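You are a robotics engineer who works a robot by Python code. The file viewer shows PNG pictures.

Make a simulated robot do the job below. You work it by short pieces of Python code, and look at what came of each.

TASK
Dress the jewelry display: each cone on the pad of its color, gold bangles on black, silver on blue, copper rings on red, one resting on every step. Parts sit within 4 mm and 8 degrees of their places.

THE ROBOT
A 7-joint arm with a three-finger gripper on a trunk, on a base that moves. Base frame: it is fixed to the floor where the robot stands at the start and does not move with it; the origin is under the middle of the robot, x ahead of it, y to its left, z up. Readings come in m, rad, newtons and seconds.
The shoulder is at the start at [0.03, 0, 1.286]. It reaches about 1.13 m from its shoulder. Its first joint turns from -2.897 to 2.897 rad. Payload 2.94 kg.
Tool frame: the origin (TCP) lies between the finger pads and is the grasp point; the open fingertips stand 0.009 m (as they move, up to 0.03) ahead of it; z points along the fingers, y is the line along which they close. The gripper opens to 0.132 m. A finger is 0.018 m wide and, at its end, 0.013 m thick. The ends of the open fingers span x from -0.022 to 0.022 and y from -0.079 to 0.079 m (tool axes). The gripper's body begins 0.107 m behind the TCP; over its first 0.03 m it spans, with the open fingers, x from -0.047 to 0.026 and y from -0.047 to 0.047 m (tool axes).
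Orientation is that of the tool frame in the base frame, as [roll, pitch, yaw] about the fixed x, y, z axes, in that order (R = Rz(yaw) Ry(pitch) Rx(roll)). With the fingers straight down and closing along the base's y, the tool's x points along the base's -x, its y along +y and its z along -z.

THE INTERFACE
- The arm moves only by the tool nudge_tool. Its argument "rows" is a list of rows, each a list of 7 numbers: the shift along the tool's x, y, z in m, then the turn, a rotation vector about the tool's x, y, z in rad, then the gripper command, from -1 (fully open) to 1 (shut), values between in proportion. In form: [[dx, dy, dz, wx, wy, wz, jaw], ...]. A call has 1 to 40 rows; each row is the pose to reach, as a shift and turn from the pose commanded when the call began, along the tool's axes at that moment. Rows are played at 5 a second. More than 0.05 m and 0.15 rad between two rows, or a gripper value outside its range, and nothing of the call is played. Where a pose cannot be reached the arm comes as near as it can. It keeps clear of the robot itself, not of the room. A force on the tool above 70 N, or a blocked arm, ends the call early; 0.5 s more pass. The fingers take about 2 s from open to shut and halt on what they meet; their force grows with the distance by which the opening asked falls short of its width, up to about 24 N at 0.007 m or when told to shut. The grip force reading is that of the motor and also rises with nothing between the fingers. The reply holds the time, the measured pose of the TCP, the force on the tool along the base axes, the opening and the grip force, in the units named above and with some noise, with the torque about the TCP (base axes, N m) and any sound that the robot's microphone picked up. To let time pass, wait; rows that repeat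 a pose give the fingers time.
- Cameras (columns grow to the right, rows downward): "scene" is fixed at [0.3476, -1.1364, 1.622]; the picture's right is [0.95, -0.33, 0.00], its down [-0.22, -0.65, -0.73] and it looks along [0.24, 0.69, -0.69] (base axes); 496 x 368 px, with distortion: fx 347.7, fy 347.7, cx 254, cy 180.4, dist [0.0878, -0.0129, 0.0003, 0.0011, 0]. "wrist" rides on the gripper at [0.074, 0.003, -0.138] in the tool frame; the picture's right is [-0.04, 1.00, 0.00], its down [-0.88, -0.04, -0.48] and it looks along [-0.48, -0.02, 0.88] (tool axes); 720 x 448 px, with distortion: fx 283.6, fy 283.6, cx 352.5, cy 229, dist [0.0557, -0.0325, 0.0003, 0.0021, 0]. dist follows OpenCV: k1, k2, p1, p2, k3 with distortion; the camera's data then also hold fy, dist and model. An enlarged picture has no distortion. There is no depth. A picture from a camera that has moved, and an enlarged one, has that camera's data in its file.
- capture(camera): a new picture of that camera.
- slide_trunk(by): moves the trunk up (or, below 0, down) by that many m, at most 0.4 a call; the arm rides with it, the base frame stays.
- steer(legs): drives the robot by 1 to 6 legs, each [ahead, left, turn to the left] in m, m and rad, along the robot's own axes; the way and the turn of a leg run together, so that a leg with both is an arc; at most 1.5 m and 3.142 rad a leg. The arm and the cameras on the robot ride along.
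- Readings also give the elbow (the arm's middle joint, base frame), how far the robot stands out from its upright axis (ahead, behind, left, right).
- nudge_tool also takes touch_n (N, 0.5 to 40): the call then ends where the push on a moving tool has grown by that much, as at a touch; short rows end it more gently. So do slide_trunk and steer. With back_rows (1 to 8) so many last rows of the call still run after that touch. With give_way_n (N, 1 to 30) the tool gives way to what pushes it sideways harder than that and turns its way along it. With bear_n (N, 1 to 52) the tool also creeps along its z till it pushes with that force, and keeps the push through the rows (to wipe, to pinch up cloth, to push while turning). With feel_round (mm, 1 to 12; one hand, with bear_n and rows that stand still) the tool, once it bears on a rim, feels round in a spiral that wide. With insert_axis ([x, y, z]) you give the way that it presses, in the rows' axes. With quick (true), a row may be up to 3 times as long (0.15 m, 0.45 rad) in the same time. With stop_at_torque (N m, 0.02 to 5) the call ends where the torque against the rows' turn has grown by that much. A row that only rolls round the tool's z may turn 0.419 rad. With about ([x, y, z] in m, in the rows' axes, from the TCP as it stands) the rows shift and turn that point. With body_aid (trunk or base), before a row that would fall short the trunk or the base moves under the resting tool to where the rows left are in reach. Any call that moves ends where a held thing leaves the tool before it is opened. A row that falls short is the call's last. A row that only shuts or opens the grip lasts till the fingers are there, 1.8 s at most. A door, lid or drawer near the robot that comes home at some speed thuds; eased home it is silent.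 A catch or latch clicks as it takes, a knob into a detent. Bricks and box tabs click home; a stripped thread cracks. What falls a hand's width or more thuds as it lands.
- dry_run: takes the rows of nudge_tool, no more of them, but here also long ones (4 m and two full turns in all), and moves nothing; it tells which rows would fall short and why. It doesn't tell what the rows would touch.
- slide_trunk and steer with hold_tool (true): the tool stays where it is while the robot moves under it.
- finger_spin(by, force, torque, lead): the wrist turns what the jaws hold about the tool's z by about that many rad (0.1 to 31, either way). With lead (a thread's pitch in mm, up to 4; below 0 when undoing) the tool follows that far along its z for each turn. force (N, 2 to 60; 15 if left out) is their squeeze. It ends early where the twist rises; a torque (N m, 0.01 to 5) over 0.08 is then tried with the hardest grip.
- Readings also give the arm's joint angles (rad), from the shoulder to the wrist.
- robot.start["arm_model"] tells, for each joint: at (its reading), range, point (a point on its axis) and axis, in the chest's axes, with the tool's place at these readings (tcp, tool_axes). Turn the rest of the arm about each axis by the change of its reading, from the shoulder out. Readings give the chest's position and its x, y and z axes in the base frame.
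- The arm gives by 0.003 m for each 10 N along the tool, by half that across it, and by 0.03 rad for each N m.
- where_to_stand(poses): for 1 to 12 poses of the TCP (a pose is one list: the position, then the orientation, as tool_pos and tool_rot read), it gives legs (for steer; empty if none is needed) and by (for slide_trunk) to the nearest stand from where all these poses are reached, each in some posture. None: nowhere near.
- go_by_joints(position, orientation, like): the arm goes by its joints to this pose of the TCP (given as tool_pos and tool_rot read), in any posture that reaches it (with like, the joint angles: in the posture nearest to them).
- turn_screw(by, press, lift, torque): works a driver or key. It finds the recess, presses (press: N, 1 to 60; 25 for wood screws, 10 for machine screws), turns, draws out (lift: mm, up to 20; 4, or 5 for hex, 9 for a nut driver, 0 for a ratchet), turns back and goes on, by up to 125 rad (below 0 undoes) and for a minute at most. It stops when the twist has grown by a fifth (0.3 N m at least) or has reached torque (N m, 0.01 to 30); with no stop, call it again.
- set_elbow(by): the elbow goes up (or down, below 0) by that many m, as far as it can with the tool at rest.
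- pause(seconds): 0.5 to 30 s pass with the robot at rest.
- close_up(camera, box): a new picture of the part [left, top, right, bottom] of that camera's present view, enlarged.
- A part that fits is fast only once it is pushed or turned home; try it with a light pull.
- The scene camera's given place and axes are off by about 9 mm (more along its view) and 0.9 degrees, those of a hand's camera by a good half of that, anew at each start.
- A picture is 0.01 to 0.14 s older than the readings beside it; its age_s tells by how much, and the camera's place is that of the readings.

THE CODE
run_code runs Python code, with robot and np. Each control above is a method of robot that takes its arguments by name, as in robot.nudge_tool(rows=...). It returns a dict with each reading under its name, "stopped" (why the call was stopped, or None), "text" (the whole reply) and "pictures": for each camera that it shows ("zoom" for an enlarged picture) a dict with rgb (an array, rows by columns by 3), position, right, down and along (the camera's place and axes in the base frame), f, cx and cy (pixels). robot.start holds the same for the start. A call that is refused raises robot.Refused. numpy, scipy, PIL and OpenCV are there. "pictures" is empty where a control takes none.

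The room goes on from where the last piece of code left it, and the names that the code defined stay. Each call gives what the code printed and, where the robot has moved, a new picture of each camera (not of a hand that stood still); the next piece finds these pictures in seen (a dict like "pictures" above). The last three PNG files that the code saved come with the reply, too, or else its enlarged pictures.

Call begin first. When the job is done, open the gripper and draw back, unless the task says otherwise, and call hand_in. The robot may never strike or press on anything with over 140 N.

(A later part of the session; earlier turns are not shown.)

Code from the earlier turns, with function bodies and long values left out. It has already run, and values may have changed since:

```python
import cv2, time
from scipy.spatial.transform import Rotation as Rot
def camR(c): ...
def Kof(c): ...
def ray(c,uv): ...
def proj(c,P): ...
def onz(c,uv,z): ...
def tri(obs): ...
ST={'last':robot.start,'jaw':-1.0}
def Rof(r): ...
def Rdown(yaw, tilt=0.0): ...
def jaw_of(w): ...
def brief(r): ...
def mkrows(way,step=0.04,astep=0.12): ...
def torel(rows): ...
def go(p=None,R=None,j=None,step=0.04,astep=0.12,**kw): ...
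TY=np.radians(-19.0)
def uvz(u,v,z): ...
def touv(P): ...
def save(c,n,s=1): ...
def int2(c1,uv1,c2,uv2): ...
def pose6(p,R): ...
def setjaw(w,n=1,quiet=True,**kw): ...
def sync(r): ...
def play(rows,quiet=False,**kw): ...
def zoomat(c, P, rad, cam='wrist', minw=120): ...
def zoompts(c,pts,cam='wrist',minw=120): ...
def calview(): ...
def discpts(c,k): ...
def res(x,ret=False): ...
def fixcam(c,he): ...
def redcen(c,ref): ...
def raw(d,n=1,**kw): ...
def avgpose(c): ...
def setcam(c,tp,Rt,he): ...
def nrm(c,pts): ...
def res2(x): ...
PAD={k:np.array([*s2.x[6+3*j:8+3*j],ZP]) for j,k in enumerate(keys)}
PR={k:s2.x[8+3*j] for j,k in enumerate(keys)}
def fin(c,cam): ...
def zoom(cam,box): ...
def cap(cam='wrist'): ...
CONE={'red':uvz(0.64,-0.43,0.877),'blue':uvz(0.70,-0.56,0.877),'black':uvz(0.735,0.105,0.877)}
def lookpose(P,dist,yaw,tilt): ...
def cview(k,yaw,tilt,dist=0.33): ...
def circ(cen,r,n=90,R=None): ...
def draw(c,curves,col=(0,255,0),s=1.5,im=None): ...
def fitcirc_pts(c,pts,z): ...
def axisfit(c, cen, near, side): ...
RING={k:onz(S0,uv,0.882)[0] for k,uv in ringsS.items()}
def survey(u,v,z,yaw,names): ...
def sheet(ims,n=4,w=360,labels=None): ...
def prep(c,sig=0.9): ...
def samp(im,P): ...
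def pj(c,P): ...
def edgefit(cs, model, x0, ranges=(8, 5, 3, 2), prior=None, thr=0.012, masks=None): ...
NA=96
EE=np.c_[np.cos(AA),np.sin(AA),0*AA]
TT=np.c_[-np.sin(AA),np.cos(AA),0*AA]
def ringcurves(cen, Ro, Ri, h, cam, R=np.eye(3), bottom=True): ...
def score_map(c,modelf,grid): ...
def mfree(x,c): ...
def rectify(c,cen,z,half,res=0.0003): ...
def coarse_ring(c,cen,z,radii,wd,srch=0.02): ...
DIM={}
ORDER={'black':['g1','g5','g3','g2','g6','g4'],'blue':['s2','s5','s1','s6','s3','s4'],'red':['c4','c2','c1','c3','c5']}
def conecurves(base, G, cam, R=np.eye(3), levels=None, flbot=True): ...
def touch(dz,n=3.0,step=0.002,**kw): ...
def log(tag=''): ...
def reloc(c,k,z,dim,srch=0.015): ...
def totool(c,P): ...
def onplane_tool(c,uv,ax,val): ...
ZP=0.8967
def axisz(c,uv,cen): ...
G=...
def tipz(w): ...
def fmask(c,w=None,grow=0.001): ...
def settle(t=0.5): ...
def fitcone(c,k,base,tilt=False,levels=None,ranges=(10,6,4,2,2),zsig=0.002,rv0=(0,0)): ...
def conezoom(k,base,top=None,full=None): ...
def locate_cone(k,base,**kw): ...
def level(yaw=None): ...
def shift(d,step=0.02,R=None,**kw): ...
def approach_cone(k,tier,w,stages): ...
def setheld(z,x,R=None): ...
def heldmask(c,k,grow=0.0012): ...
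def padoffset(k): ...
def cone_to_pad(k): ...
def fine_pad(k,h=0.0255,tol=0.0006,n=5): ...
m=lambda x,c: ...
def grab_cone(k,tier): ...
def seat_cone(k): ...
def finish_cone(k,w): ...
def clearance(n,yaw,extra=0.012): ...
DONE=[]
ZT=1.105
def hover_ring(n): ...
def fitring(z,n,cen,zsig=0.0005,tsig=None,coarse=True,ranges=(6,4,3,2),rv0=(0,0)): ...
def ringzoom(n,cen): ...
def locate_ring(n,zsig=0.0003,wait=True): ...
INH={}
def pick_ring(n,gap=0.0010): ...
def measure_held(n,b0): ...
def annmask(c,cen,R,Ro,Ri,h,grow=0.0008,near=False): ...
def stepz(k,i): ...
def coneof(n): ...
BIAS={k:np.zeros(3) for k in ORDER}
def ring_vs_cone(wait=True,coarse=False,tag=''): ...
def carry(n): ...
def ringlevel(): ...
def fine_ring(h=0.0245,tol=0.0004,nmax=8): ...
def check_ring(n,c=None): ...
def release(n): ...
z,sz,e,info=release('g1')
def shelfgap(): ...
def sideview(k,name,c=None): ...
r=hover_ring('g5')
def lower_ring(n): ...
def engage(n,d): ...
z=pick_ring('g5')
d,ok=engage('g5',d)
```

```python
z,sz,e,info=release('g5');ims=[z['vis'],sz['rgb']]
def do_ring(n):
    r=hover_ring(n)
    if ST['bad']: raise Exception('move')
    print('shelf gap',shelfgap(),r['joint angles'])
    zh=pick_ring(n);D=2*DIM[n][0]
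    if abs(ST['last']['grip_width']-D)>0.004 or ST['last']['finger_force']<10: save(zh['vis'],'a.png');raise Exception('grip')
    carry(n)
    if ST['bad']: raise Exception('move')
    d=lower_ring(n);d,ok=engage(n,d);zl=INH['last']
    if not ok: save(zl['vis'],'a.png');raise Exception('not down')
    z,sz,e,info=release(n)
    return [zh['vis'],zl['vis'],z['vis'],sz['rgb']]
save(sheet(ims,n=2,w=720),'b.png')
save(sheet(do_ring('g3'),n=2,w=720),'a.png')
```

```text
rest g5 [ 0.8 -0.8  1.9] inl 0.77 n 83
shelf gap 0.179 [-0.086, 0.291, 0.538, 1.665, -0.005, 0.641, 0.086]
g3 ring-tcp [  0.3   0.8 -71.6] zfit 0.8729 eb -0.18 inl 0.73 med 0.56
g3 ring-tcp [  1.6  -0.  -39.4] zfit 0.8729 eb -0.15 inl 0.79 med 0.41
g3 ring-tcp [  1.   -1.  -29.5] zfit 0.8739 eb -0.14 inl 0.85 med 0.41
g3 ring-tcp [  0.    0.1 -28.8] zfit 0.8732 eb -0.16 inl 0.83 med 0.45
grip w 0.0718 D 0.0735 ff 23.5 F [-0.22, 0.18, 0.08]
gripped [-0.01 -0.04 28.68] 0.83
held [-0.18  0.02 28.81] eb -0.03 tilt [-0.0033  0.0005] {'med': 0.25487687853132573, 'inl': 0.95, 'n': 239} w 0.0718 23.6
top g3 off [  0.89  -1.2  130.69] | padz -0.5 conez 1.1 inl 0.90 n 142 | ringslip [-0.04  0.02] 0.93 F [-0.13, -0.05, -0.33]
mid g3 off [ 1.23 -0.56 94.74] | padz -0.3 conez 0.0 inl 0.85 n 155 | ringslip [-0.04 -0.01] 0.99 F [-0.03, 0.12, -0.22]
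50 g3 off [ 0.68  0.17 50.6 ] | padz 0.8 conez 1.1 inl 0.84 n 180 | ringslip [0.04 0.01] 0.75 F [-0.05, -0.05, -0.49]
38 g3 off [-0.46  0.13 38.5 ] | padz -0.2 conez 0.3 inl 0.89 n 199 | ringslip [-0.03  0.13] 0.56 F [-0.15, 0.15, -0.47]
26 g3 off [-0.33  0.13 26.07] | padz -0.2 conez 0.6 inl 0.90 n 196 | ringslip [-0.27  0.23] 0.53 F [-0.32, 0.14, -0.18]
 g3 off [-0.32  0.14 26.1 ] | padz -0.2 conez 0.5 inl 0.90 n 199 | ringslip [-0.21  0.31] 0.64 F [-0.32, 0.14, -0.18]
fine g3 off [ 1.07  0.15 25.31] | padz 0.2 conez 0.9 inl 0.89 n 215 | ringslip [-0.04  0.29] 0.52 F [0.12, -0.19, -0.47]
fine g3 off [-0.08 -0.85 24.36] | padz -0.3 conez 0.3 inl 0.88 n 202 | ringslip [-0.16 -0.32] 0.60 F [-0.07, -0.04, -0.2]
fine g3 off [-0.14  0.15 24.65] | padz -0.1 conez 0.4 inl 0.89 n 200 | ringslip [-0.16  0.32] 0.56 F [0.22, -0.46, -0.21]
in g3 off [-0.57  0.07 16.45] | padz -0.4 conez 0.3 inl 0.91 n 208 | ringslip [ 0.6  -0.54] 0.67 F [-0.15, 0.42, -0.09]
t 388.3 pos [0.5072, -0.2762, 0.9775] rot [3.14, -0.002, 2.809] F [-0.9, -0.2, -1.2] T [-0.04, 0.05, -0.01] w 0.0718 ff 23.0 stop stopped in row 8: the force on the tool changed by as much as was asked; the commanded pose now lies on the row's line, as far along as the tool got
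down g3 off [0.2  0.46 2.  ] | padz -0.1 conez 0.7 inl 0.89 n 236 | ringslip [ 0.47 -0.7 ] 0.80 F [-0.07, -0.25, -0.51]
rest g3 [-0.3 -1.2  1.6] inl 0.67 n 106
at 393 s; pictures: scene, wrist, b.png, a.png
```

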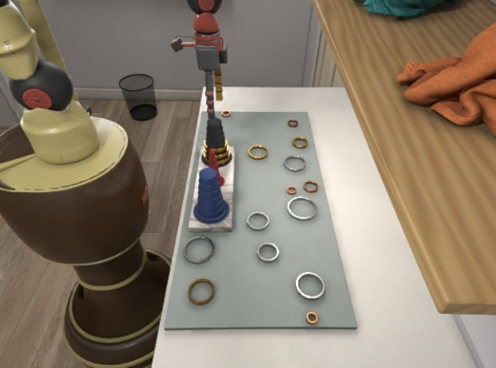

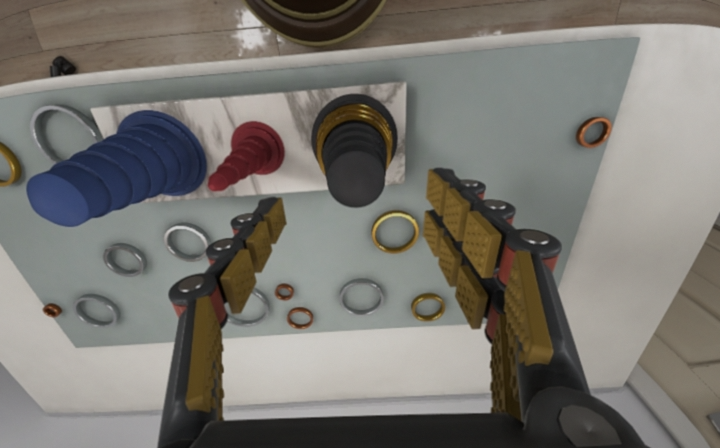

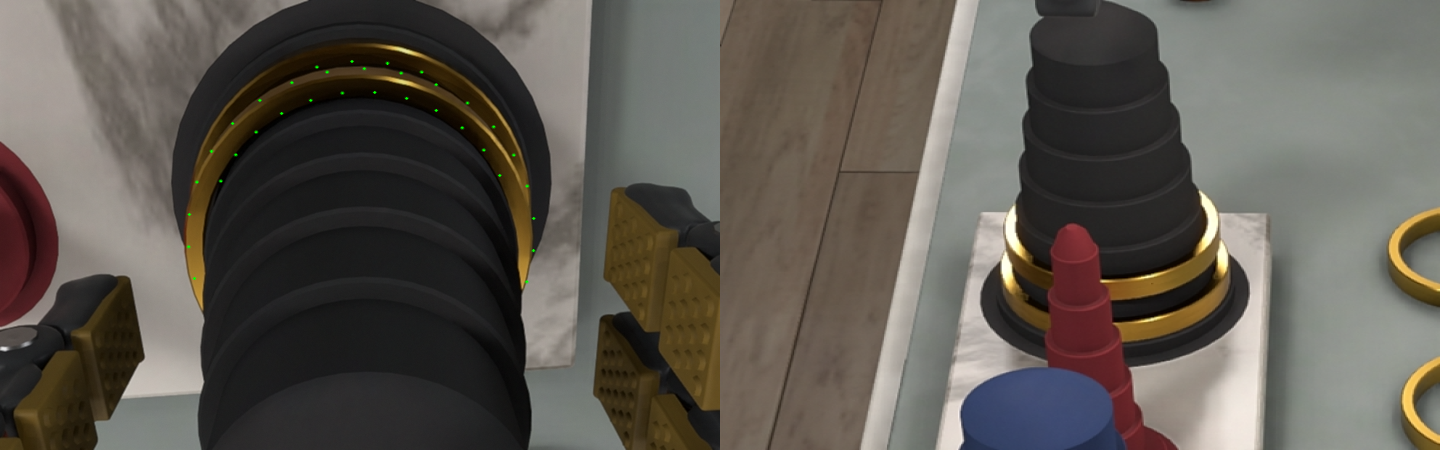

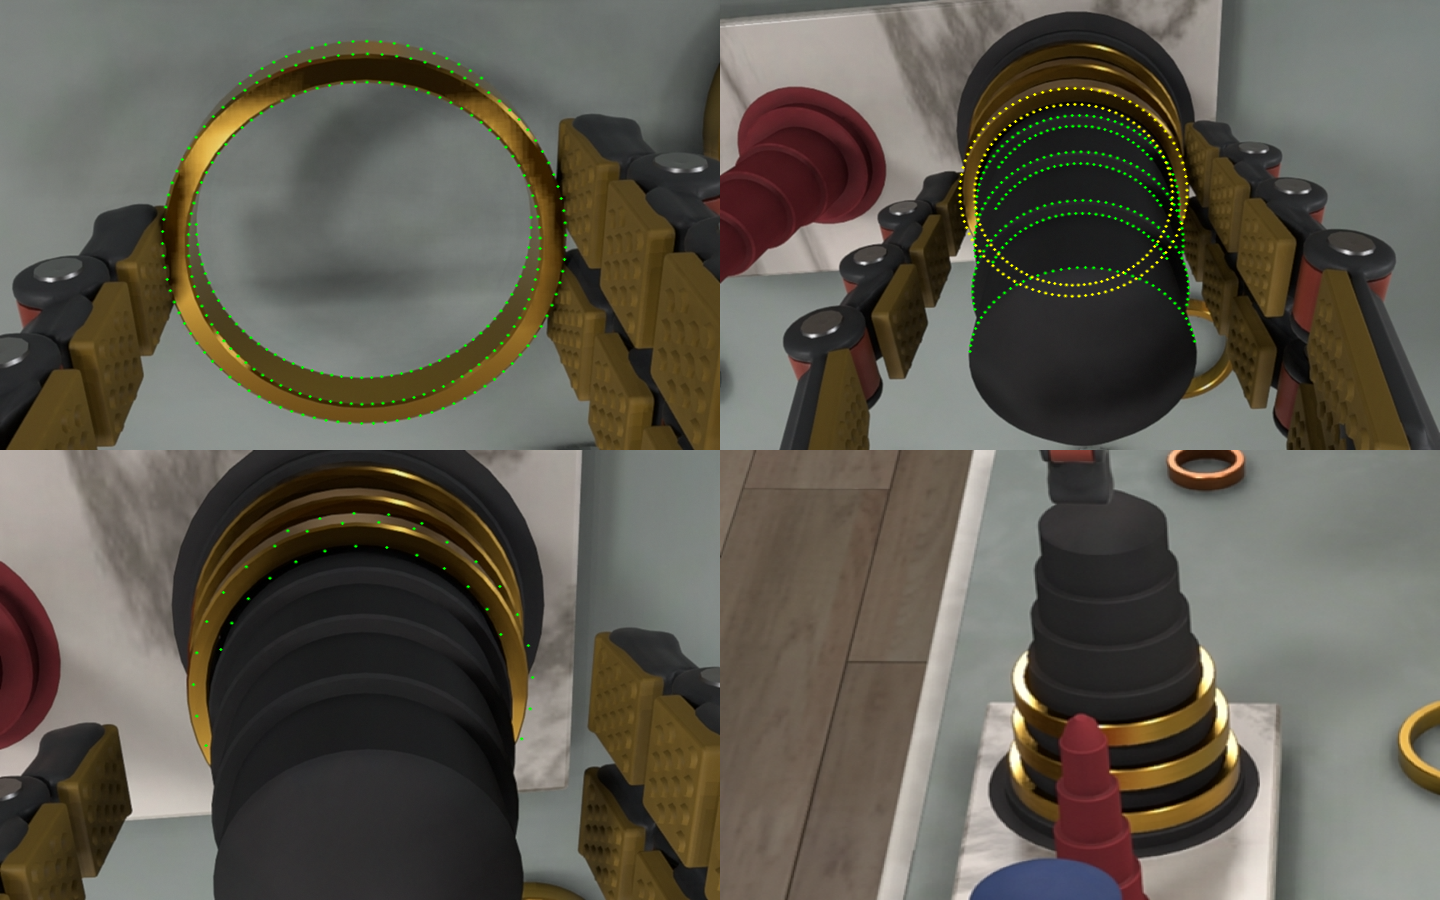

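```python
def conecurves(base,G,cam,R=np.eye(3),levels=None,flbot=True):
    rf,hf,r0,dr,ht,n,tiph=G;n=int(n)
    rs=[rf]+[r0-dr*i for i in range(n)];zt=[hf+ht*i for i in range(n+1)];zb=[0]+zt[:-1]
    cl=R.T@(cam-base);Ps=[];vs=[];rtip=0.0045 if n==6 else 0.0025
    def visible(P,skip):
        v=np.ones(len(P),bool);d=cl-P
        for j in range(n+1):
            if zt[j]<=P[0,2]+1e-6 or j==skip: continue
            t0=np.maximum((zb[j]-P[:,2])/d[:,2],0);t1=(zt[j]-P[:,2])/d[:,2]
            ts=np.clip(-(P[:,:2]*d[:,:2]).sum(1)/(d[:,:2]**2).sum(1),t0,t1)
            v&=np.linalg.norm(P[:,:2]+d[:,:2]*ts[:,None],axis=1)>rs[j]+0.0005
        for s in (0.3,0.6,1.0):
            t1=(zt[-1]+tiph*s-P[:,2])/d[:,2]
            v&=np.linalg.norm(P[:,:2]+d[:,:2]*t1[:,None],axis=1)>rs[-1]+(rtip-rs[-1])*s+0.0004
        return v
    for j in range(n+1):
        if levels is not None and j not in levels: continue
        P=EE*rs[j]+[0,0,zt[j]]
        Ps.append(P);vs.append(visible(P,-1))
        if j>0 or flbot:
            if levels is not None and j>0 and j-1 not in levels: continue
            P=EE*rs[j]+[0,0,zb[j]];d=cl-P;fc=(d*EE).sum(1)/np.linalg.norm(d,axis=1)
            Ps.append(P);vs.append(visible(P,j)&(fc>0.08))
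    return base+np.vstack(Ps)@R.T,np.vstack([TT@R.T]*len(Ps)),np.concatenate(vs)
fine_ring.__defaults__=(0.0258,0.0004,8)
save(sheet(do_ring('g2'),n=2,w=720),'a.png')
```

```text
shelf gap 0.182 [-0.276, 0.304, 0.545, 1.627, 0.0, 0.661, 0.276]
g2 ring-tcp [ -1.7   1.  -71.4] zfit 0.8729 eb -0.18 inl 0.76 med 0.49
g2 ring-tcp [  2.7  -0.  -40.5] zfit 0.8735 eb -0.48 inl 0.92 med 0.23
g2 ring-tcp [  0.1  -0.8 -28.7] zfit 0.8729 eb -0.16 inl 0.78 med 0.44
grip w 0.0652 D 0.0675 ff 23.8 F [-0.14, -0.11, 2.54]
gripped [-0.08 -0.18 29.12] 0.79
held [ 0.51 -0.03 27.52] eb -0.27 tilt [0.0031 0.0162] {'med': 0.45746556030036395, 'inl': 0.7100840336134454, 'n': 227} w 0.0652 23.1
top g2 off [  2.71   1.5  106.74] | padz 0.2 conez 1.4 inl 0.95 n 146 | ringslip [0.17 0.21] 0.55 F [0.14, 0.18, -0.41]
50 g2 off [ 0.44 -0.19 49.72] | padz -0.1 conez 1.5 inl 0.71 n 158 | ringslip [0.25 0.09] 0.61 F [-0.22, -0.34, -0.32]
38 g2 off [ 0.36 -0.93 38.84] | padz 0.1 conez 1.2 inl 0.78 n 178 | ringslip [0.06 0.19] 0.52 F [0.55, 0.14, -0.56]
26 g2 off [-0.26 -1.04 25.22] | padz -0.1 conez 1.0 inl 0.80 n 173 | ringslip [ 0.   -0.18] 0.64 F [-0.76, 0.09, -0.25]
 g2 off [-0.26 -1.04 25.22] | padz -0.1 conez 1.0 inl 0.84 n 176 | ringslip [-0.02 -0.18] 0.63 F [-0.76, 0.09, -0.25]
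fine g2 off [-0.53  0.24 25.7 ] | padz 0.0 conez 1.0 inl 0.85 n 172 | ringslip [-0.23 -0.06] 0.67 F [0.03, -0.13, -0.32]
fine g2 off [-0.51  0.28 25.71] | padz 0.0 conez 1.1 inl 0.82 n 175 | ringslip [-0.21 -0.06] 0.68 F [0.16, -0.24, -0.74]
fine g2 off [-0.52  0.26 25.73] | padz -0.0 conez 1.1 inl 0.82 n 175 | ringslip [-0.2  -0.06] 0.68 F [-0.2, 0.04, -0.25]
fine g2 off [ 0.4   0.23 26.2 ] | padz 0.2 conez 1.3 inl 0.74 n 184 | ringslip [-0.06 -0.15] 0.58 F [-0.12, -0.3, -0.25]
in g2 off [ 0.46  0.67 17.63] | padz -0.2 conez 0.7 inl 0.93 n 192 | ringslip [ 0.04 -0.17] 0.77 F [-0.11, 0.21, -0.42]
t 422.1 pos [0.5067, -0.2748, 1.001] rot [3.142, 0.006, 2.808] F [0.5, 0.3, -0.8] T [-0.01, 0.02, 0.0] w 0.0652 ff 23.1 stop stopped in row 9: the force on the tool changed by as much as was asked; the commanded pose now lies on the row's line, as far along as the tool got
down g2 off [ 0.27 -0.33  3.96] | padz -0.4 conez 0.6 inl 0.95 n 226 | ringslip [-0.03 -0.03] 0.80 F [0.09, -0.13, -0.29]
t 423.6 pos [0.5069, -0.2748, 1.0008] rot [3.142, 0.006, 2.808] F [-0.7, -0.7, -0.6] T [0.01, -0.01, 0.0] w 0.0652 ff 23.7 stop stopped in row 2: the force on the tool changed by as much as was asked; the commanded pose now lies on the row's line, as far along as the tool got
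down g2 off [ 0.14 -0.32  3.79] | padz -0.4 conez 0.5 inl 0.93 n 223 | ringslip [0.03 0.02] 0.72 F [0.31, -0.25, -0.08]
t 425.1 pos [0.507, -0.2749, 1.0007] rot [3.142, 0.006, 2.808] F [0.0, 0.1, 0.0] T [0.0, -0.02, 0.01] w 0.0652 ff 23.7 stop stopped in row 2: the force on the tool changed by as much as was asked; the commanded pose now lies on the row's line, as far along as the tool got
down g2 off [ 0.06 -0.33  3.72] | padz -0.3 conez 0.5 inl 0.96 n 225 | ringslip [ 0.05 -0.02] 0.67 F [0.14, 0.0, -0.39]
t 426.6 pos [0.507, -0.275, 1.0007] rot [3.142, 0.006, 2.808] F [0.1, -0.3, -0.2] T [0.03, 0.01, 0.03] w 0.0652 ff 23.6 stop stopped in row 2: the force on the tool changed by as much as was asked; the commanded pose now lies on the row's line, as far along as the tool got
down g2 off [-0.01 -0.33  3.75] | padz -0.4 conez 0.6 inl 0.94 n 222 | ringslip [ 0.05 -0.02] 0.70 F [-0.61, -0.25, -0.74]
Traceback (most recent call last):
  File "code48", line 27, in <module>
    save(sheet(do_ring('g2'),n=2,w=720),'a.png')
               ~~~~~~~^^^^^^
  File "code47", line 12, in do_ring
    if not ok: save(zl['vis'],'a.png');raise Exception('not down')
                                       ^^^^^^^^^^^^^^^^^^^^^^^^^^^
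Exception: not down
at 427 s; pictures: scene, wrist, a.png
```

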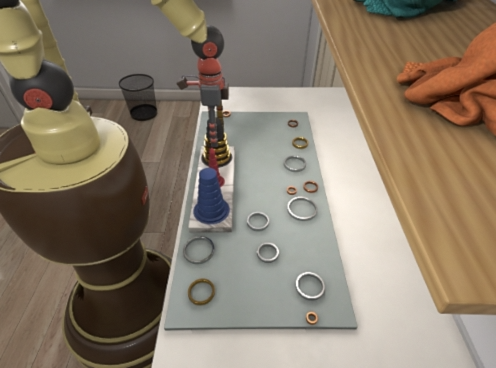

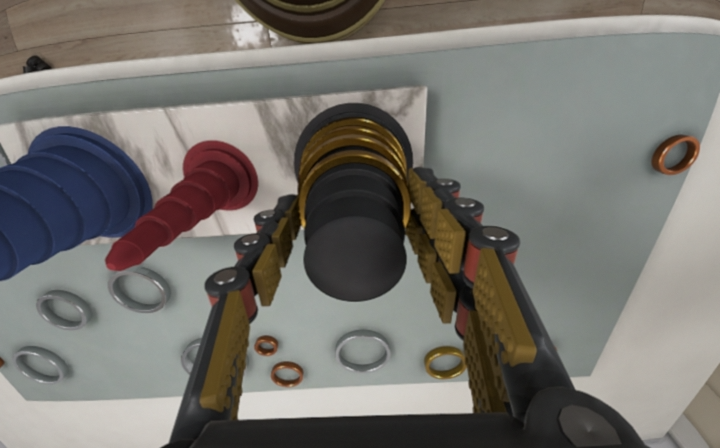

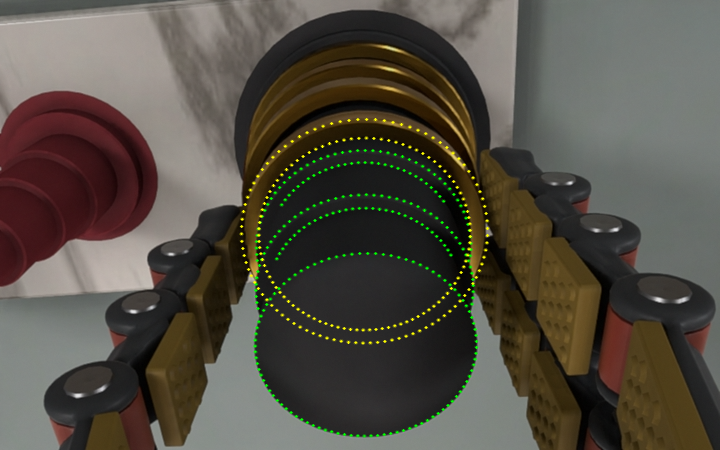

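```python
z,sz,e,info=release('g2');save(sheet([z['vis'],sz['rgb']],n=2,w=720),'b.png')
def measure_held(n,b0,R0=None):
    settle();c0=cap();cen=c0['tp']+c0['tR']@b0
    z=ringzoom(n,cen);R0=INH['R0'] if R0 is None else R0
    rv0=Rot.from_matrix(z['tR']@R0).as_rotvec()[:2]
    x,info=fitring(z,n,cen,zsig=0.00005,tsig=0.001,coarse=False,ranges=(5,4,3,2),rv0=rv0)
    INH.update(n=n,b=totool(z,x[:3])[0],R=z['tR'].T@Rot.from_rotvec([x[4],x[5],0]).as_matrix(),z=z)
    print('held',(INH['b']*1000).round(2),'eb',round(x[3]*1000,2),'tilt',x[4:].round(4),'inl %.2f'%info['inl'],'w',ST['last']['grip_width'],ST['last']['finger_force'])
    INH['hinl']=info['inl']
    return z
def pick_ring(n,gap=0.0010):
    D=2*DIM[n][0];zg=tipz(D)+gap
    d,x,info,z=locate_ring(n)
    if info['inl']<0.5: save(z['vis'],'a.png');raise Exception('poor fit')
    shift([d[0],d[1],d[2]+zg+0.012],R=level(),step=0.015)
    d,x,info,z=locate_ring(n)
    if np.hypot(*d[:2])>0.003:
        raw([d[0],d[1],0],2);d,x,info,z=locate_ring(n)
    r=play(mkrows([(ST['p']+[d[0]*.8,d[1]*.8,d[2]+zg],None,None)],step=0.004),quiet=True,touch_n=4)
    if r['stopped']: brief(r)
    for i in range(5):
        d,x,info,z=locate_ring(n)
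        if np.hypot(*d[:2])<0.0009 and abs(d[2]+zg)<0.0008: break
        raw([d[0]*.8,d[1]*.8,(d[2]+zg)*0.8],2)
    if abs(d[2]+zg)>0.002 or info['inl']<0.5: save(z['vis'],'a.png');raise Exception('height')
    r=setjaw(D+0.004,1)
    r=setjaw(D-0.010,3);settle();r=ST['last'];print('grip w',r['grip_width'],'D',round(D,4),'ff',r['finger_force'],'F',r['mean force'])
    z=ringzoom(n,RING[n]);x,info=fitring(z,n,RING[n],zsig=0.0002);b0=totool(z,x[:3])[0];print('gripped',(b0*1000).round(2),'zfit',round(x[2],4),round(info['inl'],2))
    INH['R0']=z['tR'].T.copy()
    shift([0,0,0.03],step=0.008)
    return measure_held(n,b0)
def engage(n,d):
    k,i=coneof(n)
    r=touch(-(d[2]-0.018),2.5,step=0.002)
    if r['stopped']: brief(r)
    d,z=ring_vs_cone(tag='in')
    if d[2]>0.0205: return d,False
    hmin=0.0125 if (i==0 and k!='red') else 0.0015
    for it in range(4):
        if d[2]<hmin+0.0012: break
        r=play(mkrows([(ST['p']+[d[0]*.6,d[1]*.6,-(d[2]-hmin)],None,None)],step=0.002),quiet=True,touch_n=3.5)
        if r['stopped']: brief(r)
        d,z=ring_vs_cone(tag='down')
        if r['stopped'] and d[2]<hmin+0.003: break
    return d,d[2]<hmin+0.003
save(sheet(do_ring('g6'),n=2,w=720),'a.png')
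```

```text
rest g2 [-0.3  0.   0.6] inl 0.53 n 105
shelf gap 0.284 [0.738, 0.29, 0.569, 1.628, 0.007, 0.656, -0.754]
g6 ring-tcp [ -2.3   1.9 -69.4] zfit 0.8728 eb -0.02 inl 0.88 med 0.43
g6 ring-tcp [  1.5  -1.7 -42.3] zfit 0.8739 eb -0.0 inl 0.88 med 0.3
g6 ring-tcp [ -0.6  -0.8 -29.6] zfit 0.873 eb -0.01 inl 0.86 med 0.39
g6 ring-tcp [  0.4  -0.8 -28.8] zfit 0.8733 eb -0.0 inl 0.86 med 0.33
g6 ring-tcp [ -0.5   0.4 -29.1] zfit 0.8731 eb -0.02 inl 0.86 med 0.29
grip w 0.0607 D 0.0614 ff 23.2 F [-0.35, -0.2, 2.69]
gripped [ 0.42  0.28 29.55] zfit 0.8732 0.89
held [ 0.44  0.24 29.54] eb -0.04 tilt [ 0.0009 -0.0007] inl 0.97 w 0.0607 23.7
top g6 off [-1.7  -4.01 83.68] | padz -0.8 conez 0.3 inl 0.98 n 124 | ringslip [0.02 0.02] 0.95 F [-0.34, -0.48, -0.55]
50 g6 off [-0.61  0.72 50.16] | padz -0.2 conez 0.6 inl 0.90 n 79 | ringslip [-0.03 -0.04] 0.96 F [-0.11, -0.14, -0.36]
38 g6 off [-0.18  1.1  37.44] | padz -0.1 conez 1.0 inl 0.77 n 100 | ringslip [-0.13 -0.01] 0.86 F [0.33, -0.4, -0.07]
26 g6 off [ 0.68  1.   25.85] | padz 0.1 conez 1.3 inl 0.77 n 108 | ringslip [-0.13  0.08] 0.72 F [0.13, -0.37, -0.22]
 g6 off [ 0.7   1.   25.86] | padz 0.1 conez 1.4 inl 0.77 n 108 | ringslip [-0.15  0.08] 0.72 F [0.13, -0.37, -0.22]
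fine g6 off [-0.53 -0.16 26.23] | padz 0.2 conez 1.9 inl 0.57 n 100 | ringslip [-0.21 -0.05] 0.63 F [-0.24, 0.18, -0.34]
fine g6 off [ 0.45 -0.17 25.79] | padz 0.5 conez 1.8 inl 0.61 n 108 | ringslip [-0.16 -0.06] 0.62 F [-0.05, -0.12, -0.42]
fine g6 off [ 0.47 -0.19 25.82] | padz 0.5 conez 1.7 inl 0.58 n 109 | ringslip [-0.14 -0.06] 0.65 F [-0.29, -0.48, -0.02]
fine g6 off [-0.8  -0.2  25.63] | padz -0.3 conez 1.4 inl 0.69 n 100 | ringslip [-0.22  0.07] 0.68 F [-0.18, -0.06, -0.32]
fine g6 off [-0.8  -0.21 25.62] | padz -0.3 conez 1.3 inl 0.67 n 100 | ringslip [-0.23  0.06] 0.68 F [0.23, -0.06, -0.51]
fine g6 off [ 0.12 -0.3  26.09] | padz -0.2 conez 1.1 inl 0.79 n 110 | ringslip [-0.17  0.02] 0.68 F [-0.2, -0.23, -0.71]
in g6 off [ 0.78  0.65 17.06] | padz -0.1 conez 1.0 inl 0.86 n 121 | ringslip [-0.01  0.01] 0.62 F [-0.05, 0.08, 0.1]
down g6 off [ 0.18 -0.5   2.03] | padz -0.1 conez 1.0 inl 0.86 n 151 | ringslip [0.02 0.46] 0.74 F [-0.26, -0.31, -0.39]
rest g6 [ 0.3 -0.1  1.6] inl 0.79 n 103
at 473 s; pictures: scene, wrist, b.png, a.png
```

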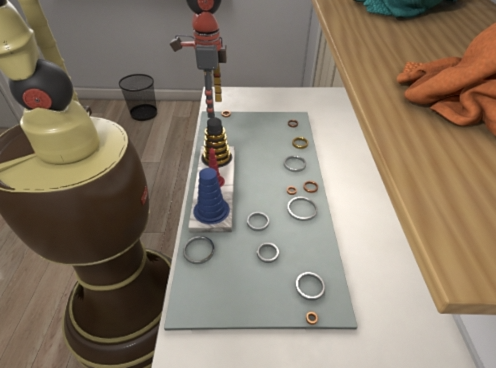

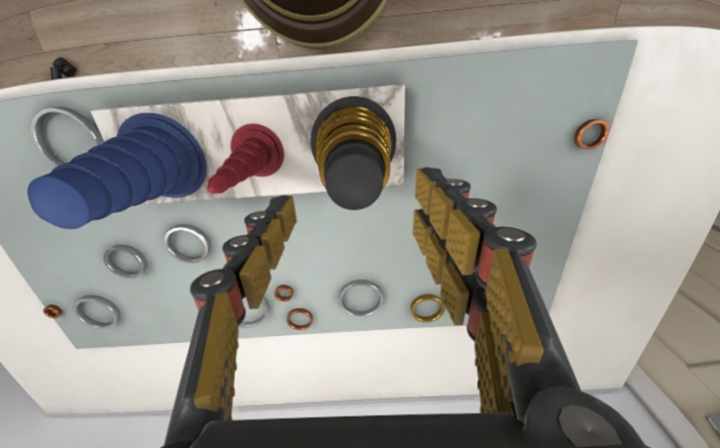

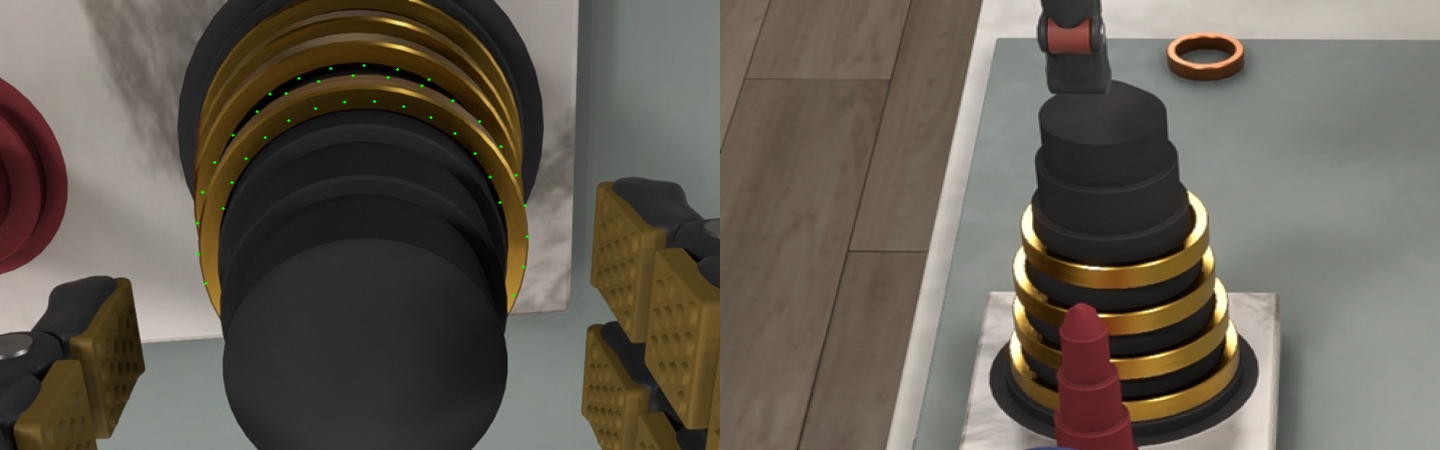

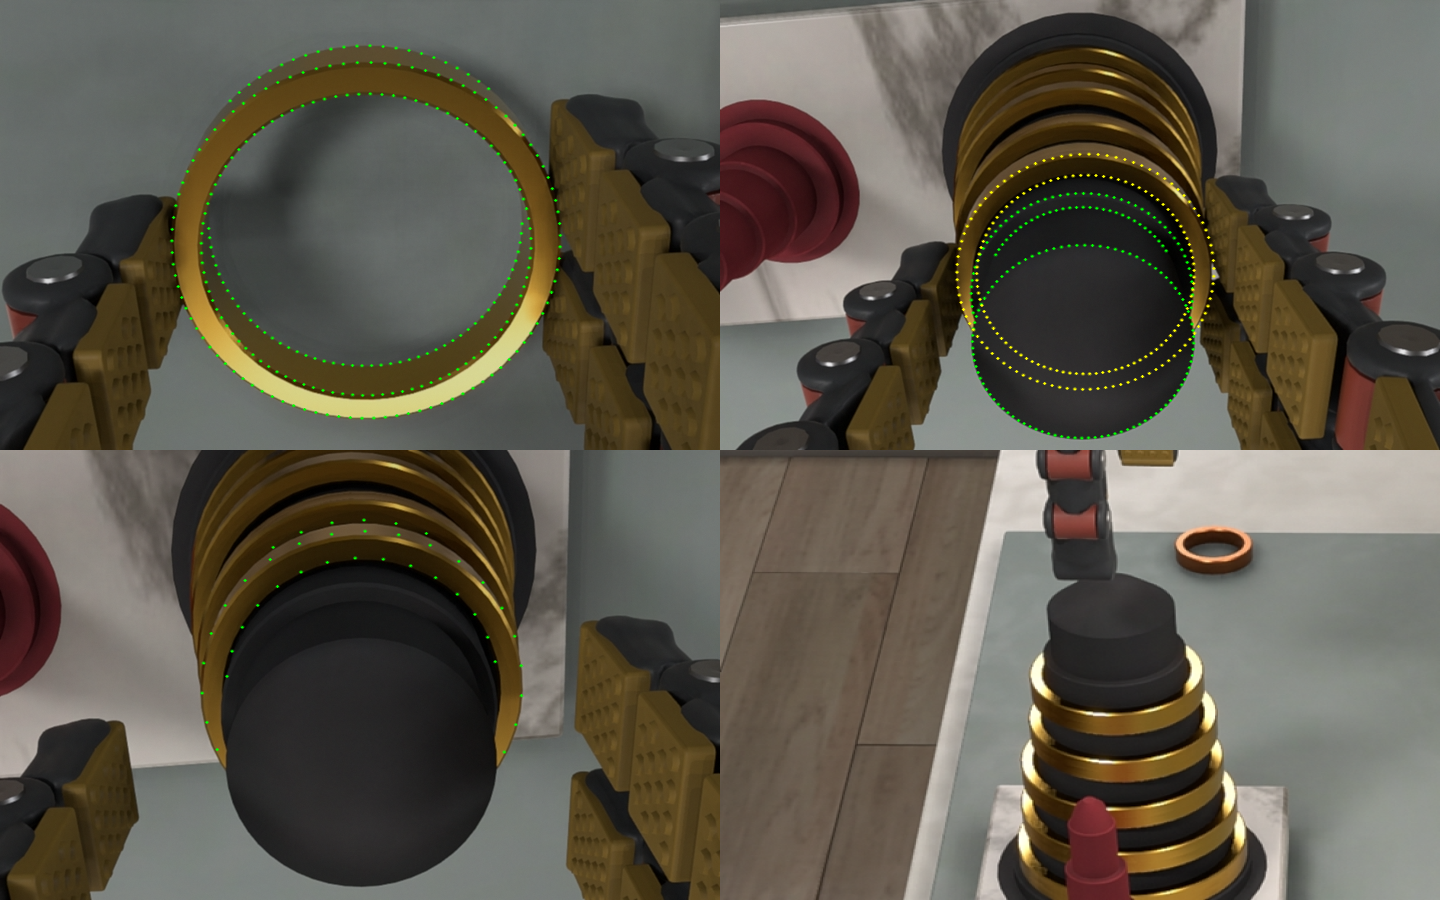

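```python
import inspect
ZOFF=0.0009
def ring_vs_cone(wait=True,coarse=False,tag=''):
    n=INH['n'];k,i=coneof(n);N=int(G[k][5])
    if wait: settle()
    c=cap();rb=c['tp']+c['tR']@INH['b'];RR=c['tR']@INH['R'];B=CONE[k]
    z=zoompts(c,np.vstack([circ(B,PR[k]+0.004,16),circ(B+[0,0,stepz(k,N)],G[k][2]-G[k][3]*(N-1)+0.004,16),circ(rb,DIM[n][0]+0.003,16)]))
    hr=rb[2]-ZP;fm=fmask(z);mask=fm|annmask(z,rb,RR,*DIM[n],near=hr<stepz(k,N)-0.004)
    mask2=mask.copy()
    for m_ in ORDER[k][:i]: mask2|=annmask(z,B+[0,0,stepz(k,ORDER[k].index(m_))],np.eye(3),*DIM[m_],grow=0.0015,near=True)
    cm=np.zeros(mask.shape,np.uint8);cv2.fillConvexPoly(cm,cv2.convexHull(pj(z,np.vstack([circ(B,G[k][0]+0.002,48),circ(B+[0,0,0.006],G[k][0]+0.002,48),circ(B+[0,0,stepz(k,N)],G[k][2]-G[k][3]*(N-1)+0.003,48)])).astype(np.int32)),1)
    z['mask']=mask2|(cm>0)
    xp,ip=edgefit([z],lambda x,c:(x[:3]+EE*PR[k],TT,np.ones(NA,bool)),PAD[k],ranges=(8,4,2),prior=lambda y:np.array([(y[2]-ZP)/0.001]),thr=0.12)
    zp=ZP+(0.5*(xp[2]-ZP) if ip['n']>25 and abs(xp[2]-ZP)<0.003 else 0)+ZOFF
    z['mask']=mask
    lev=list(range(i+1,N+1))
    m=lambda x,c:conecurves(np.array([x[0],x[1],zp]),G[k],c['position'],np.eye(3),lev)
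    def mm(x,c):
        P,T,v=m(x,c);q=pj(c,P).astype(int);H,W=mask.shape
        return P,T,v&~mask[np.clip(q[:,1],0,H-1),np.clip(q[:,0],0,W-1)]
    g=[B[:2]+[a,b] for a in np.arange(-2.5,2.6,0.5)*1e-3 for b in np.arange(-2.5,2.6,0.5)*1e-3]
    x1=g[int(np.nan_to_num(score_map(z,mm,g)).argmax())]
    x,info=edgefit([z],m,x1,ranges=(4,3,2))
    xf,_=edgefit([z],lambda x,c:conecurves(x,G[k],c['position'],np.eye(3),lev),[*x,zp],ranges=(2,))
    P,T,v=mm(x,z);z['vis']=draw(z,[P[v]],s=1)
    if hr<stepz(k,N)+0.014:
        cm[:]=0;cv2.fillConvexPoly(cm,cv2.convexHull(pj(z,np.vstack([circ([*x,max(rb[2],ZP)+0.004],G[k][2]-G[k][3]*min(N-1,max(0,int((hr-0.006)/0.022)))+0.0003,48),circ([*x,ZP+stepz(k,N)],G[k][2]-G[k][3]*(N-1)+0.001,48),circ([*x,ZP+stepz(k,N)+0.014],0.004,12)])).astype(np.int32)),1)
        z['mask']=fm|(cm>0)
    else: z['mask']=fm
    Ro,Ri,h=DIM[n]
    mr=lambda y,c:ringcurves(np.array([y[0],y[1],rb[2]]),Ro,Ri,h,c['position'],RR,bottom=False)
    try: y,ir=edgefit([z],mr,rb[:2],ranges=(3,2))
    except Exception: y,ir=rb[:2],{'inl':0}
    P,T,v=mr(y,z);z['vis']=draw(z,[P[v][::2]],(255,255,0),1,z['vis'])
    d=np.r_[x-rb[:2],0]+BIAS[k];d[2]=rb[2]-(zp+stepz(k,i))
    print(tag,n,'off',(touv(d)*1000).round(2),'| abs',(touv([*(x-B[:2]),0])[:2]*1000).round(1),'padz %.1f conez %.1f inl %.2f n %d | slip'%((xp[2]-ZP)*1e3,(xf[2]-ZP)*1e3,info['inl'],info['n']),(touv([*(y-rb[:2]),0])[:2]*1000).round(2),'%.2f'%ir['inl'],'F',ST['last'].get('mean force'))
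    INH['ok']=info['inl']>0.45;INH['rinl']=ir['inl'];INH['last']=z;INH['cx']=x
    return d,z
pick_ring.__defaults__=(0.0014,)
save(sheet(do_ring('g4'),n=2,w=720),'a.png')
```

```text
shelf gap 0.111 [-0.295, 0.663, 0.401, 1.166, 0.0, 0.908, 0.297]
g4 ring-tcp [  1.8   4.  -68.2] zfit 0.8719 eb -0.15 inl 0.85 med 0.26
g4 ring-tcp [ -2.   -0.2 -41.7] zfit 0.8733 eb -0.15 inl 0.73 med 0.42
g4 ring-tcp [ -1.3  -0.3 -31.4] zfit 0.8735 eb 0.03 inl 0.84 med 0.35
g4 ring-tcp [ -0.2  -0.1 -30.4] zfit 0.8731 eb -0.13 inl 0.73 med 0.49
grip w 0.0543 D 0.0553 ff 20.0 F [-0.34, 0.12, 1.21]
gripped [ 0.04  0.48 31.18] zfit 0.8727 0.88
held [ 0.02  0.46 31.43] eb -0.13 tilt [-0.0083 -0.0112] inl 0.88 w 0.0543 20.4
top g4 off [ 1.01  4.88 62.69] | abs [-0.4  0.3] padz -0.2 conez 1.2 inl 0.96 n 68 | slip [ 0.16 -0.06] 0.89 F [0.17, -0.02, -0.09]
50 g4 off [-1.33 -1.42 46.97] | abs [0.2 0.1] padz -0.5 conez 0.6 inl 1.00 n 60 | slip [ 0.19 -0.05] 0.94 F [-0.23, 0.21, -0.16]
adj g4 off [-0.53 -0.56 46.09] | abs [-0.  -0.4] padz -1.1 conez 0.3 inl 1.00 n 47 | slip [ 0.21 -0.06] 0.93 F [0.23, 0.09, -0.22]
38 g4 off [ 0.03 -1.54 39.13] | abs [ 0.5 -0.4] padz -0.0 conez 0.8 inl 0.98 n 50 | slip [ 0.24 -0.04] 0.86 F [-0.05, 0.21, -0.25]
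26 g4 off [ 0.24 -0.5  27.27] | abs [ 0.2 -0.7] padz -0.6 conez 0.1 inl 0.98 n 52 | slip [ 0.11 -0.06] 0.97 F [-0.29, -0.2, -0.48]
 g4 off [ 0.24 -0.5  27.25] | abs [ 0.2 -0.7] padz -0.6 conez 0.2 inl 0.98 n 52 | slip [ 0.12 -0.05] 0.97 F [-0.29, -0.2, -0.48]
fine g4 off [ 0.41 -0.54 26.2 ] | abs [ 0.7 -0.8] padz 0.0 conez 0.8 inl 0.96 n 48 | slip [ 0.05 -0.03] 0.92 F [-0.05, 0.25, -0.21]
fine g4 off [-0.76 -0.61 25.42] | abs [ 0.3 -0.8] padz -0.1 conez 0.7 inl 0.98 n 49 | slip [ 0.05 -0.03] 0.93 F [0.04, -0.03, -0.2]
fine g4 off [ 0.36  0.28 26.32] | abs [0.8 0.4] padz 0.9 conez 1.9 inl 1.00 n 53 | slip [ 0.1  -0.05] 0.96 F [0.31, 0.15, -0.65]
in g4 off [ 0.67  0.82 16.48] | abs [-0.3 -1.8] padz 0.3 conez 2.0 inl 0.64 n 52 | slip [-0.01 -0.01] 0.84 F [0.97, 1.04, -0.15]
down g4 off [-0.65  0.51  1.54] | abs [ 0.8 -1.1] padz 0.1 conez 1.2 inl 0.97 n 76 | slip [ 0.18 -0.15] 0.76 F [-0.81, 1.21, -0.01]
rest g4 [-0.7 -0.1  3.6] inl 0.39 n 113
at 509 s; pictures: scene, wrist, a.png
```

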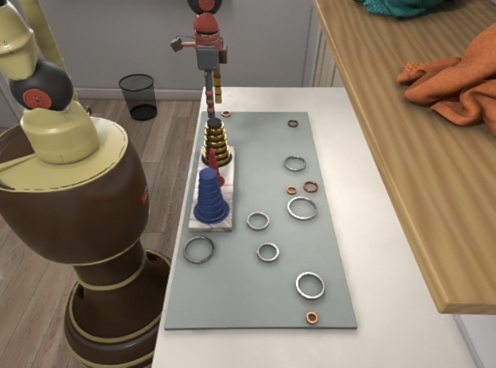

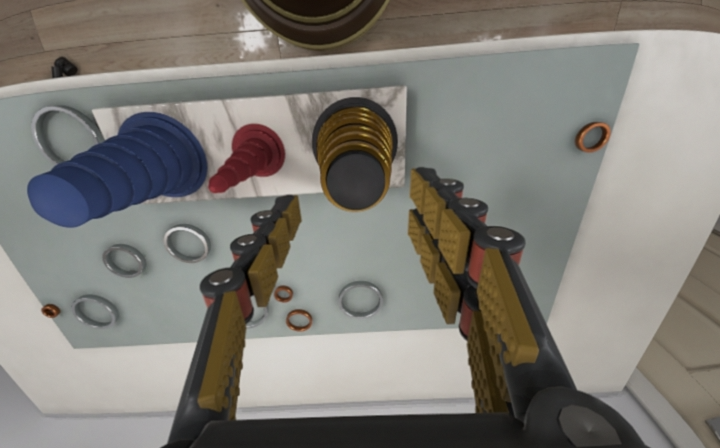

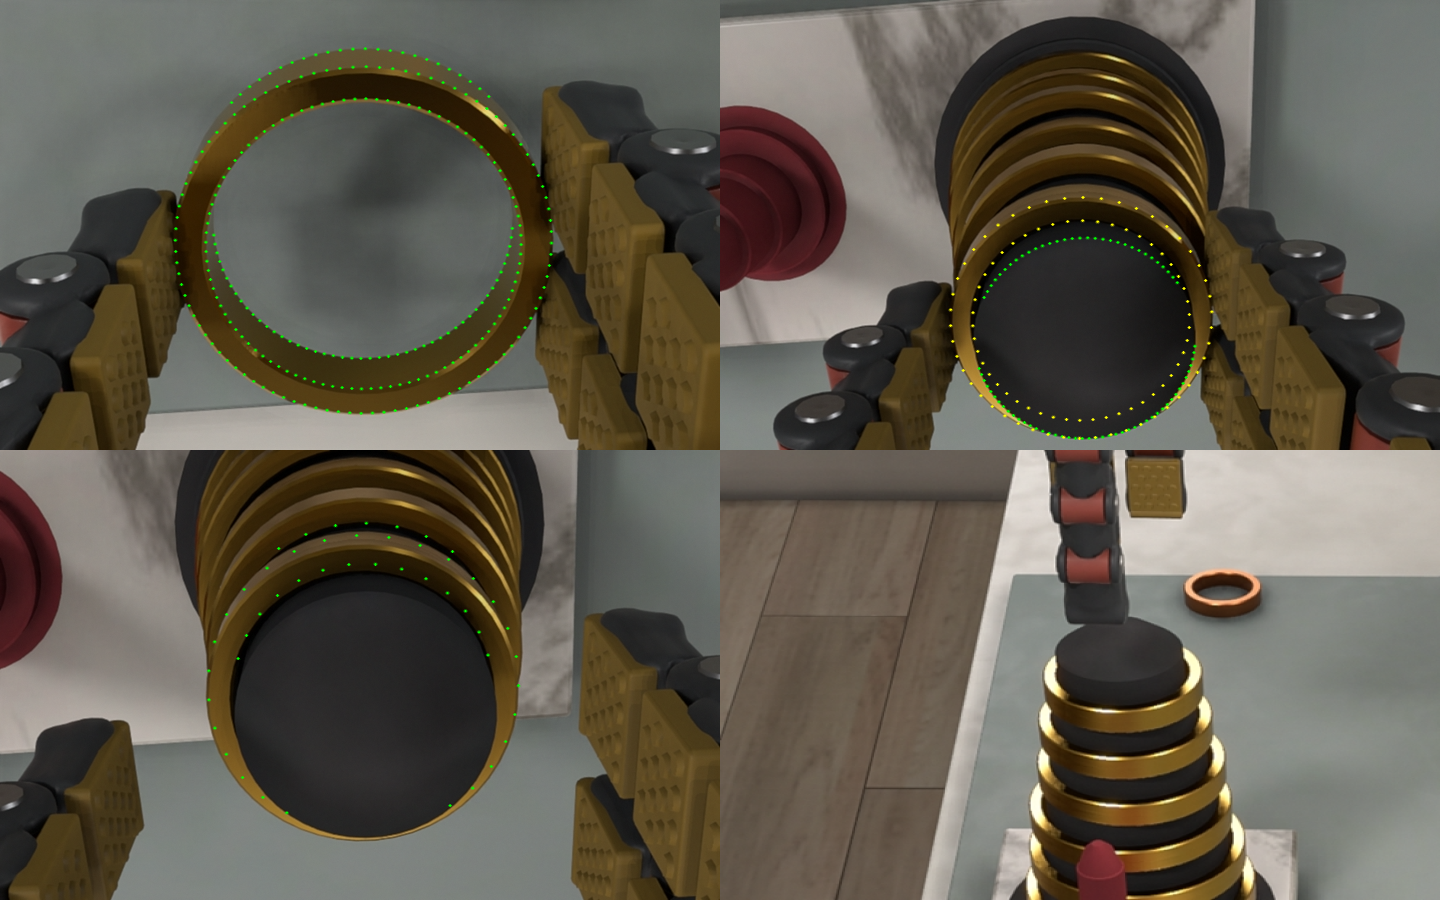

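```python
r=hover_ring('s2');print('shelf gap',shelfgap(),r['joint angles'])
d,x,info,z=locate_ring('s2');save(z['vis'],'b.png')
zh=pick_ring('s2');save(zh['vis'],'a.png',1.5)
```

```text
shelf gap 0.11 [0.155, 0.55, 0.464, 1.279, 0.012, 0.843, -1.73]
s2 ring-tcp [ -3.    0.8 -72.4] zfit 0.8736 eb -0.51 inl 0.93 med 0.34
s2 ring-tcp [ -3.    0.9 -72.4] zfit 0.8736 eb -0.52 inl 0.94 med 0.31
s2 ring-tcp [ -1.2   1.3 -37.8] zfit 0.8737 eb -0.28 inl 0.87 med 0.38
s2 ring-tcp [  1.    0.2 -27.2] zfit 0.8739 eb -0.51 inl 0.84 med 0.32
s2 ring-tcp [  0.    0.1 -27.5] zfit 0.8736 eb -0.52 inl 0.88 med 0.33
grip w 0.0847 D 0.0856 ff 19.2 F [-0.16, 0.05, 2.73]
gripped [-0.07  0.46 28.38] zfit 0.8727 0.91
held [ 0.26  0.24 28.38] eb -0.24 tilt [-0.     -0.0141] inl 0.74 w 0.0847 19.7
at 526 s; pictures: scene, wrist, b.png, a.png
```

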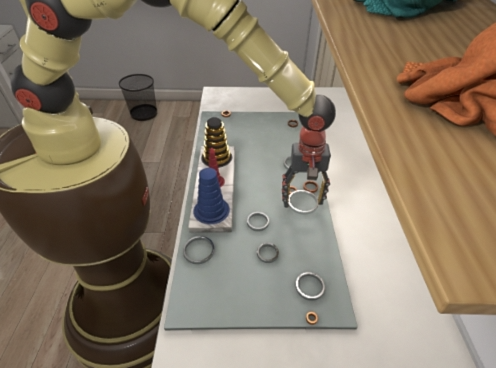

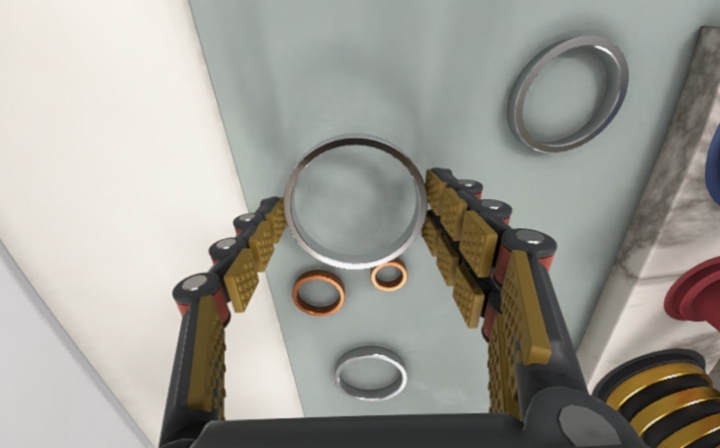

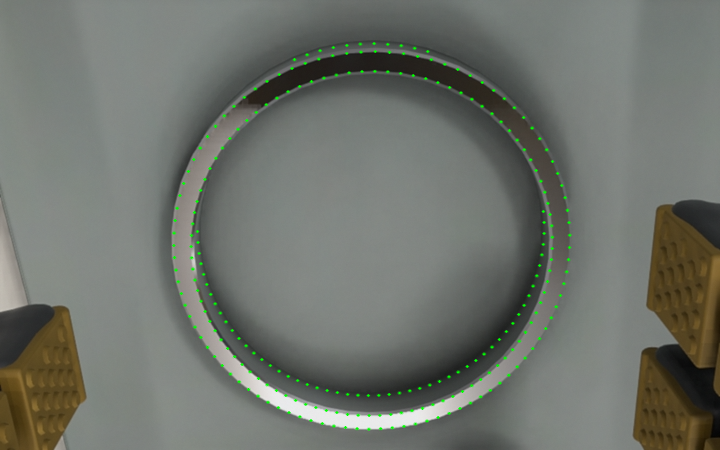

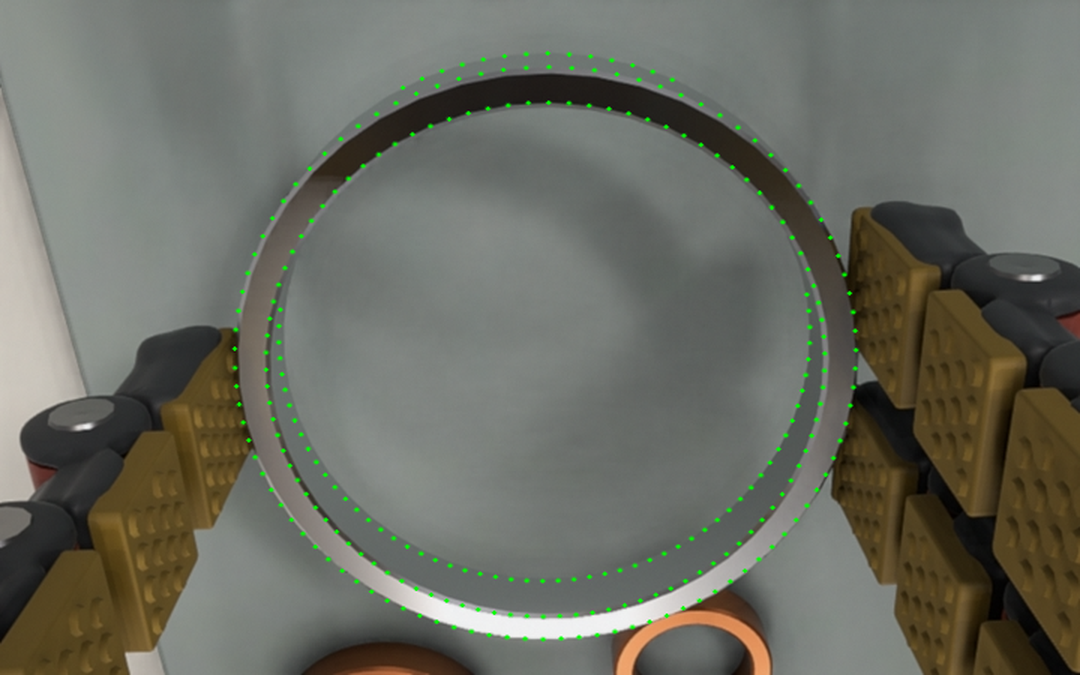

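```python
carry('s2');print(ST['bad'],ST['last']['joint angles']);d=lower_ring('s2');d,ok=engage('s2',d);zl=INH['last'];print(ok)
ims=[zl['vis']]
if ok:
    z,sz,e,info=release('s2');ims+=[z['vis'],sz['rgb']]
save(sheet(ims,n=2,w=720),'a.png')
```

```text
False [0.311, -0.168, 0.51, 1.909, 0.0, 0.892, -0.321]
top s2 off [ -1.99  -1.52 175.27] | abs [-0.1  0.2] padz 0.5 conez 1.7 inl 0.94 n 309 | slip [ 0.23 -0.33] 0.56 F [0.06, 0.02, -0.28]
mid s2 off [-0.46  0.89 93.13] | abs [-0.4  0.6] padz -0.4 conez 0.2 inl 0.90 n 357 | slip [-0.03 -0.12] 0.64 F [-0.15, -0.03, -0.91]
50 s2 off [ 0.03  0.87 52.69] | abs [-0.4 -0.7] padz -0.3 conez 0.5 inl 0.85 n 391 | slip [-0.14 -0.04] 0.56 F [0.02, 0.11, -0.27]
38 s2 off [ 1.7   0.04 36.52] | abs [-0.2 -0.6] padz -0.3 conez 0.6 inl 0.90 n 412 | slip [0.07 0.41] 0.58 F [-0.2, 0.31, -0.62]
adj s2 off [-0.34  0.06 36.59] | abs [-0.6 -0.1] padz -0.0 conez 0.9 inl 0.92 n 394 | slip [-0.02  0.18] 0.61 F [-0.06, -0.09, -0.71]
26 s2 off [ 0.41  1.17 26.41] | abs [-1.2 -0.3] padz -0.3 conez 0.4 inl 0.91 n 396 | slip [-0.1   0.18] 0.61 F [-0.4, 0.04, -0.51]
 s2 off [ 0.41  1.16 26.43] | abs [-1.2 -0.3] padz -0.4 conez 0.4 inl 0.90 n 397 | slip [-0.1  0.2] 0.62 F [-0.4, 0.04, -0.51]
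fine s2 off [ 0.38 -0.24 25.98] | abs [-0.2  1. ] padz -0.0 conez 0.9 inl 0.89 n 400 | slip [-0.11  0.21] 0.65 F [0.2, -0.01, -0.49]
fine s2 off [-0.78 -1.19 25.78] | abs [-0.8 -0.2] padz -0.4 conez 0.1 inl 0.81 n 379 | slip [-0.1   0.22] 0.71 F [0.03, -0.23, -0.35]
fine s2 off [ 0.37 -0.16 25.67] | abs [-0.1  0.5] padz -0.2 conez 0.7 inl 0.89 n 406 | slip [-0.08  0.24] 0.67 F [0.34, 0.12, -0.36]
in s2 off [-0.8  -0.02 18.89] | abs [-0.1  0.3] padz -0.3 conez 0.3 inl 0.85 n 381 | slip [-0.07  0.08] 0.80 F [-0.29, -0.44, -0.55]
down s2 off [-0.68 -0.45 12.39] | abs [-0.  -0.6] padz -0.2 conez 0.5 inl 0.87 n 379 | slip [-0.12  0.11] 0.89 F [-0.3, 0.07, 0.13]
True
rest s2 [-0.5  0.3  1.4] inl 0.85 n 102
at 551 s; pictures: scene, wrist, a.png
```

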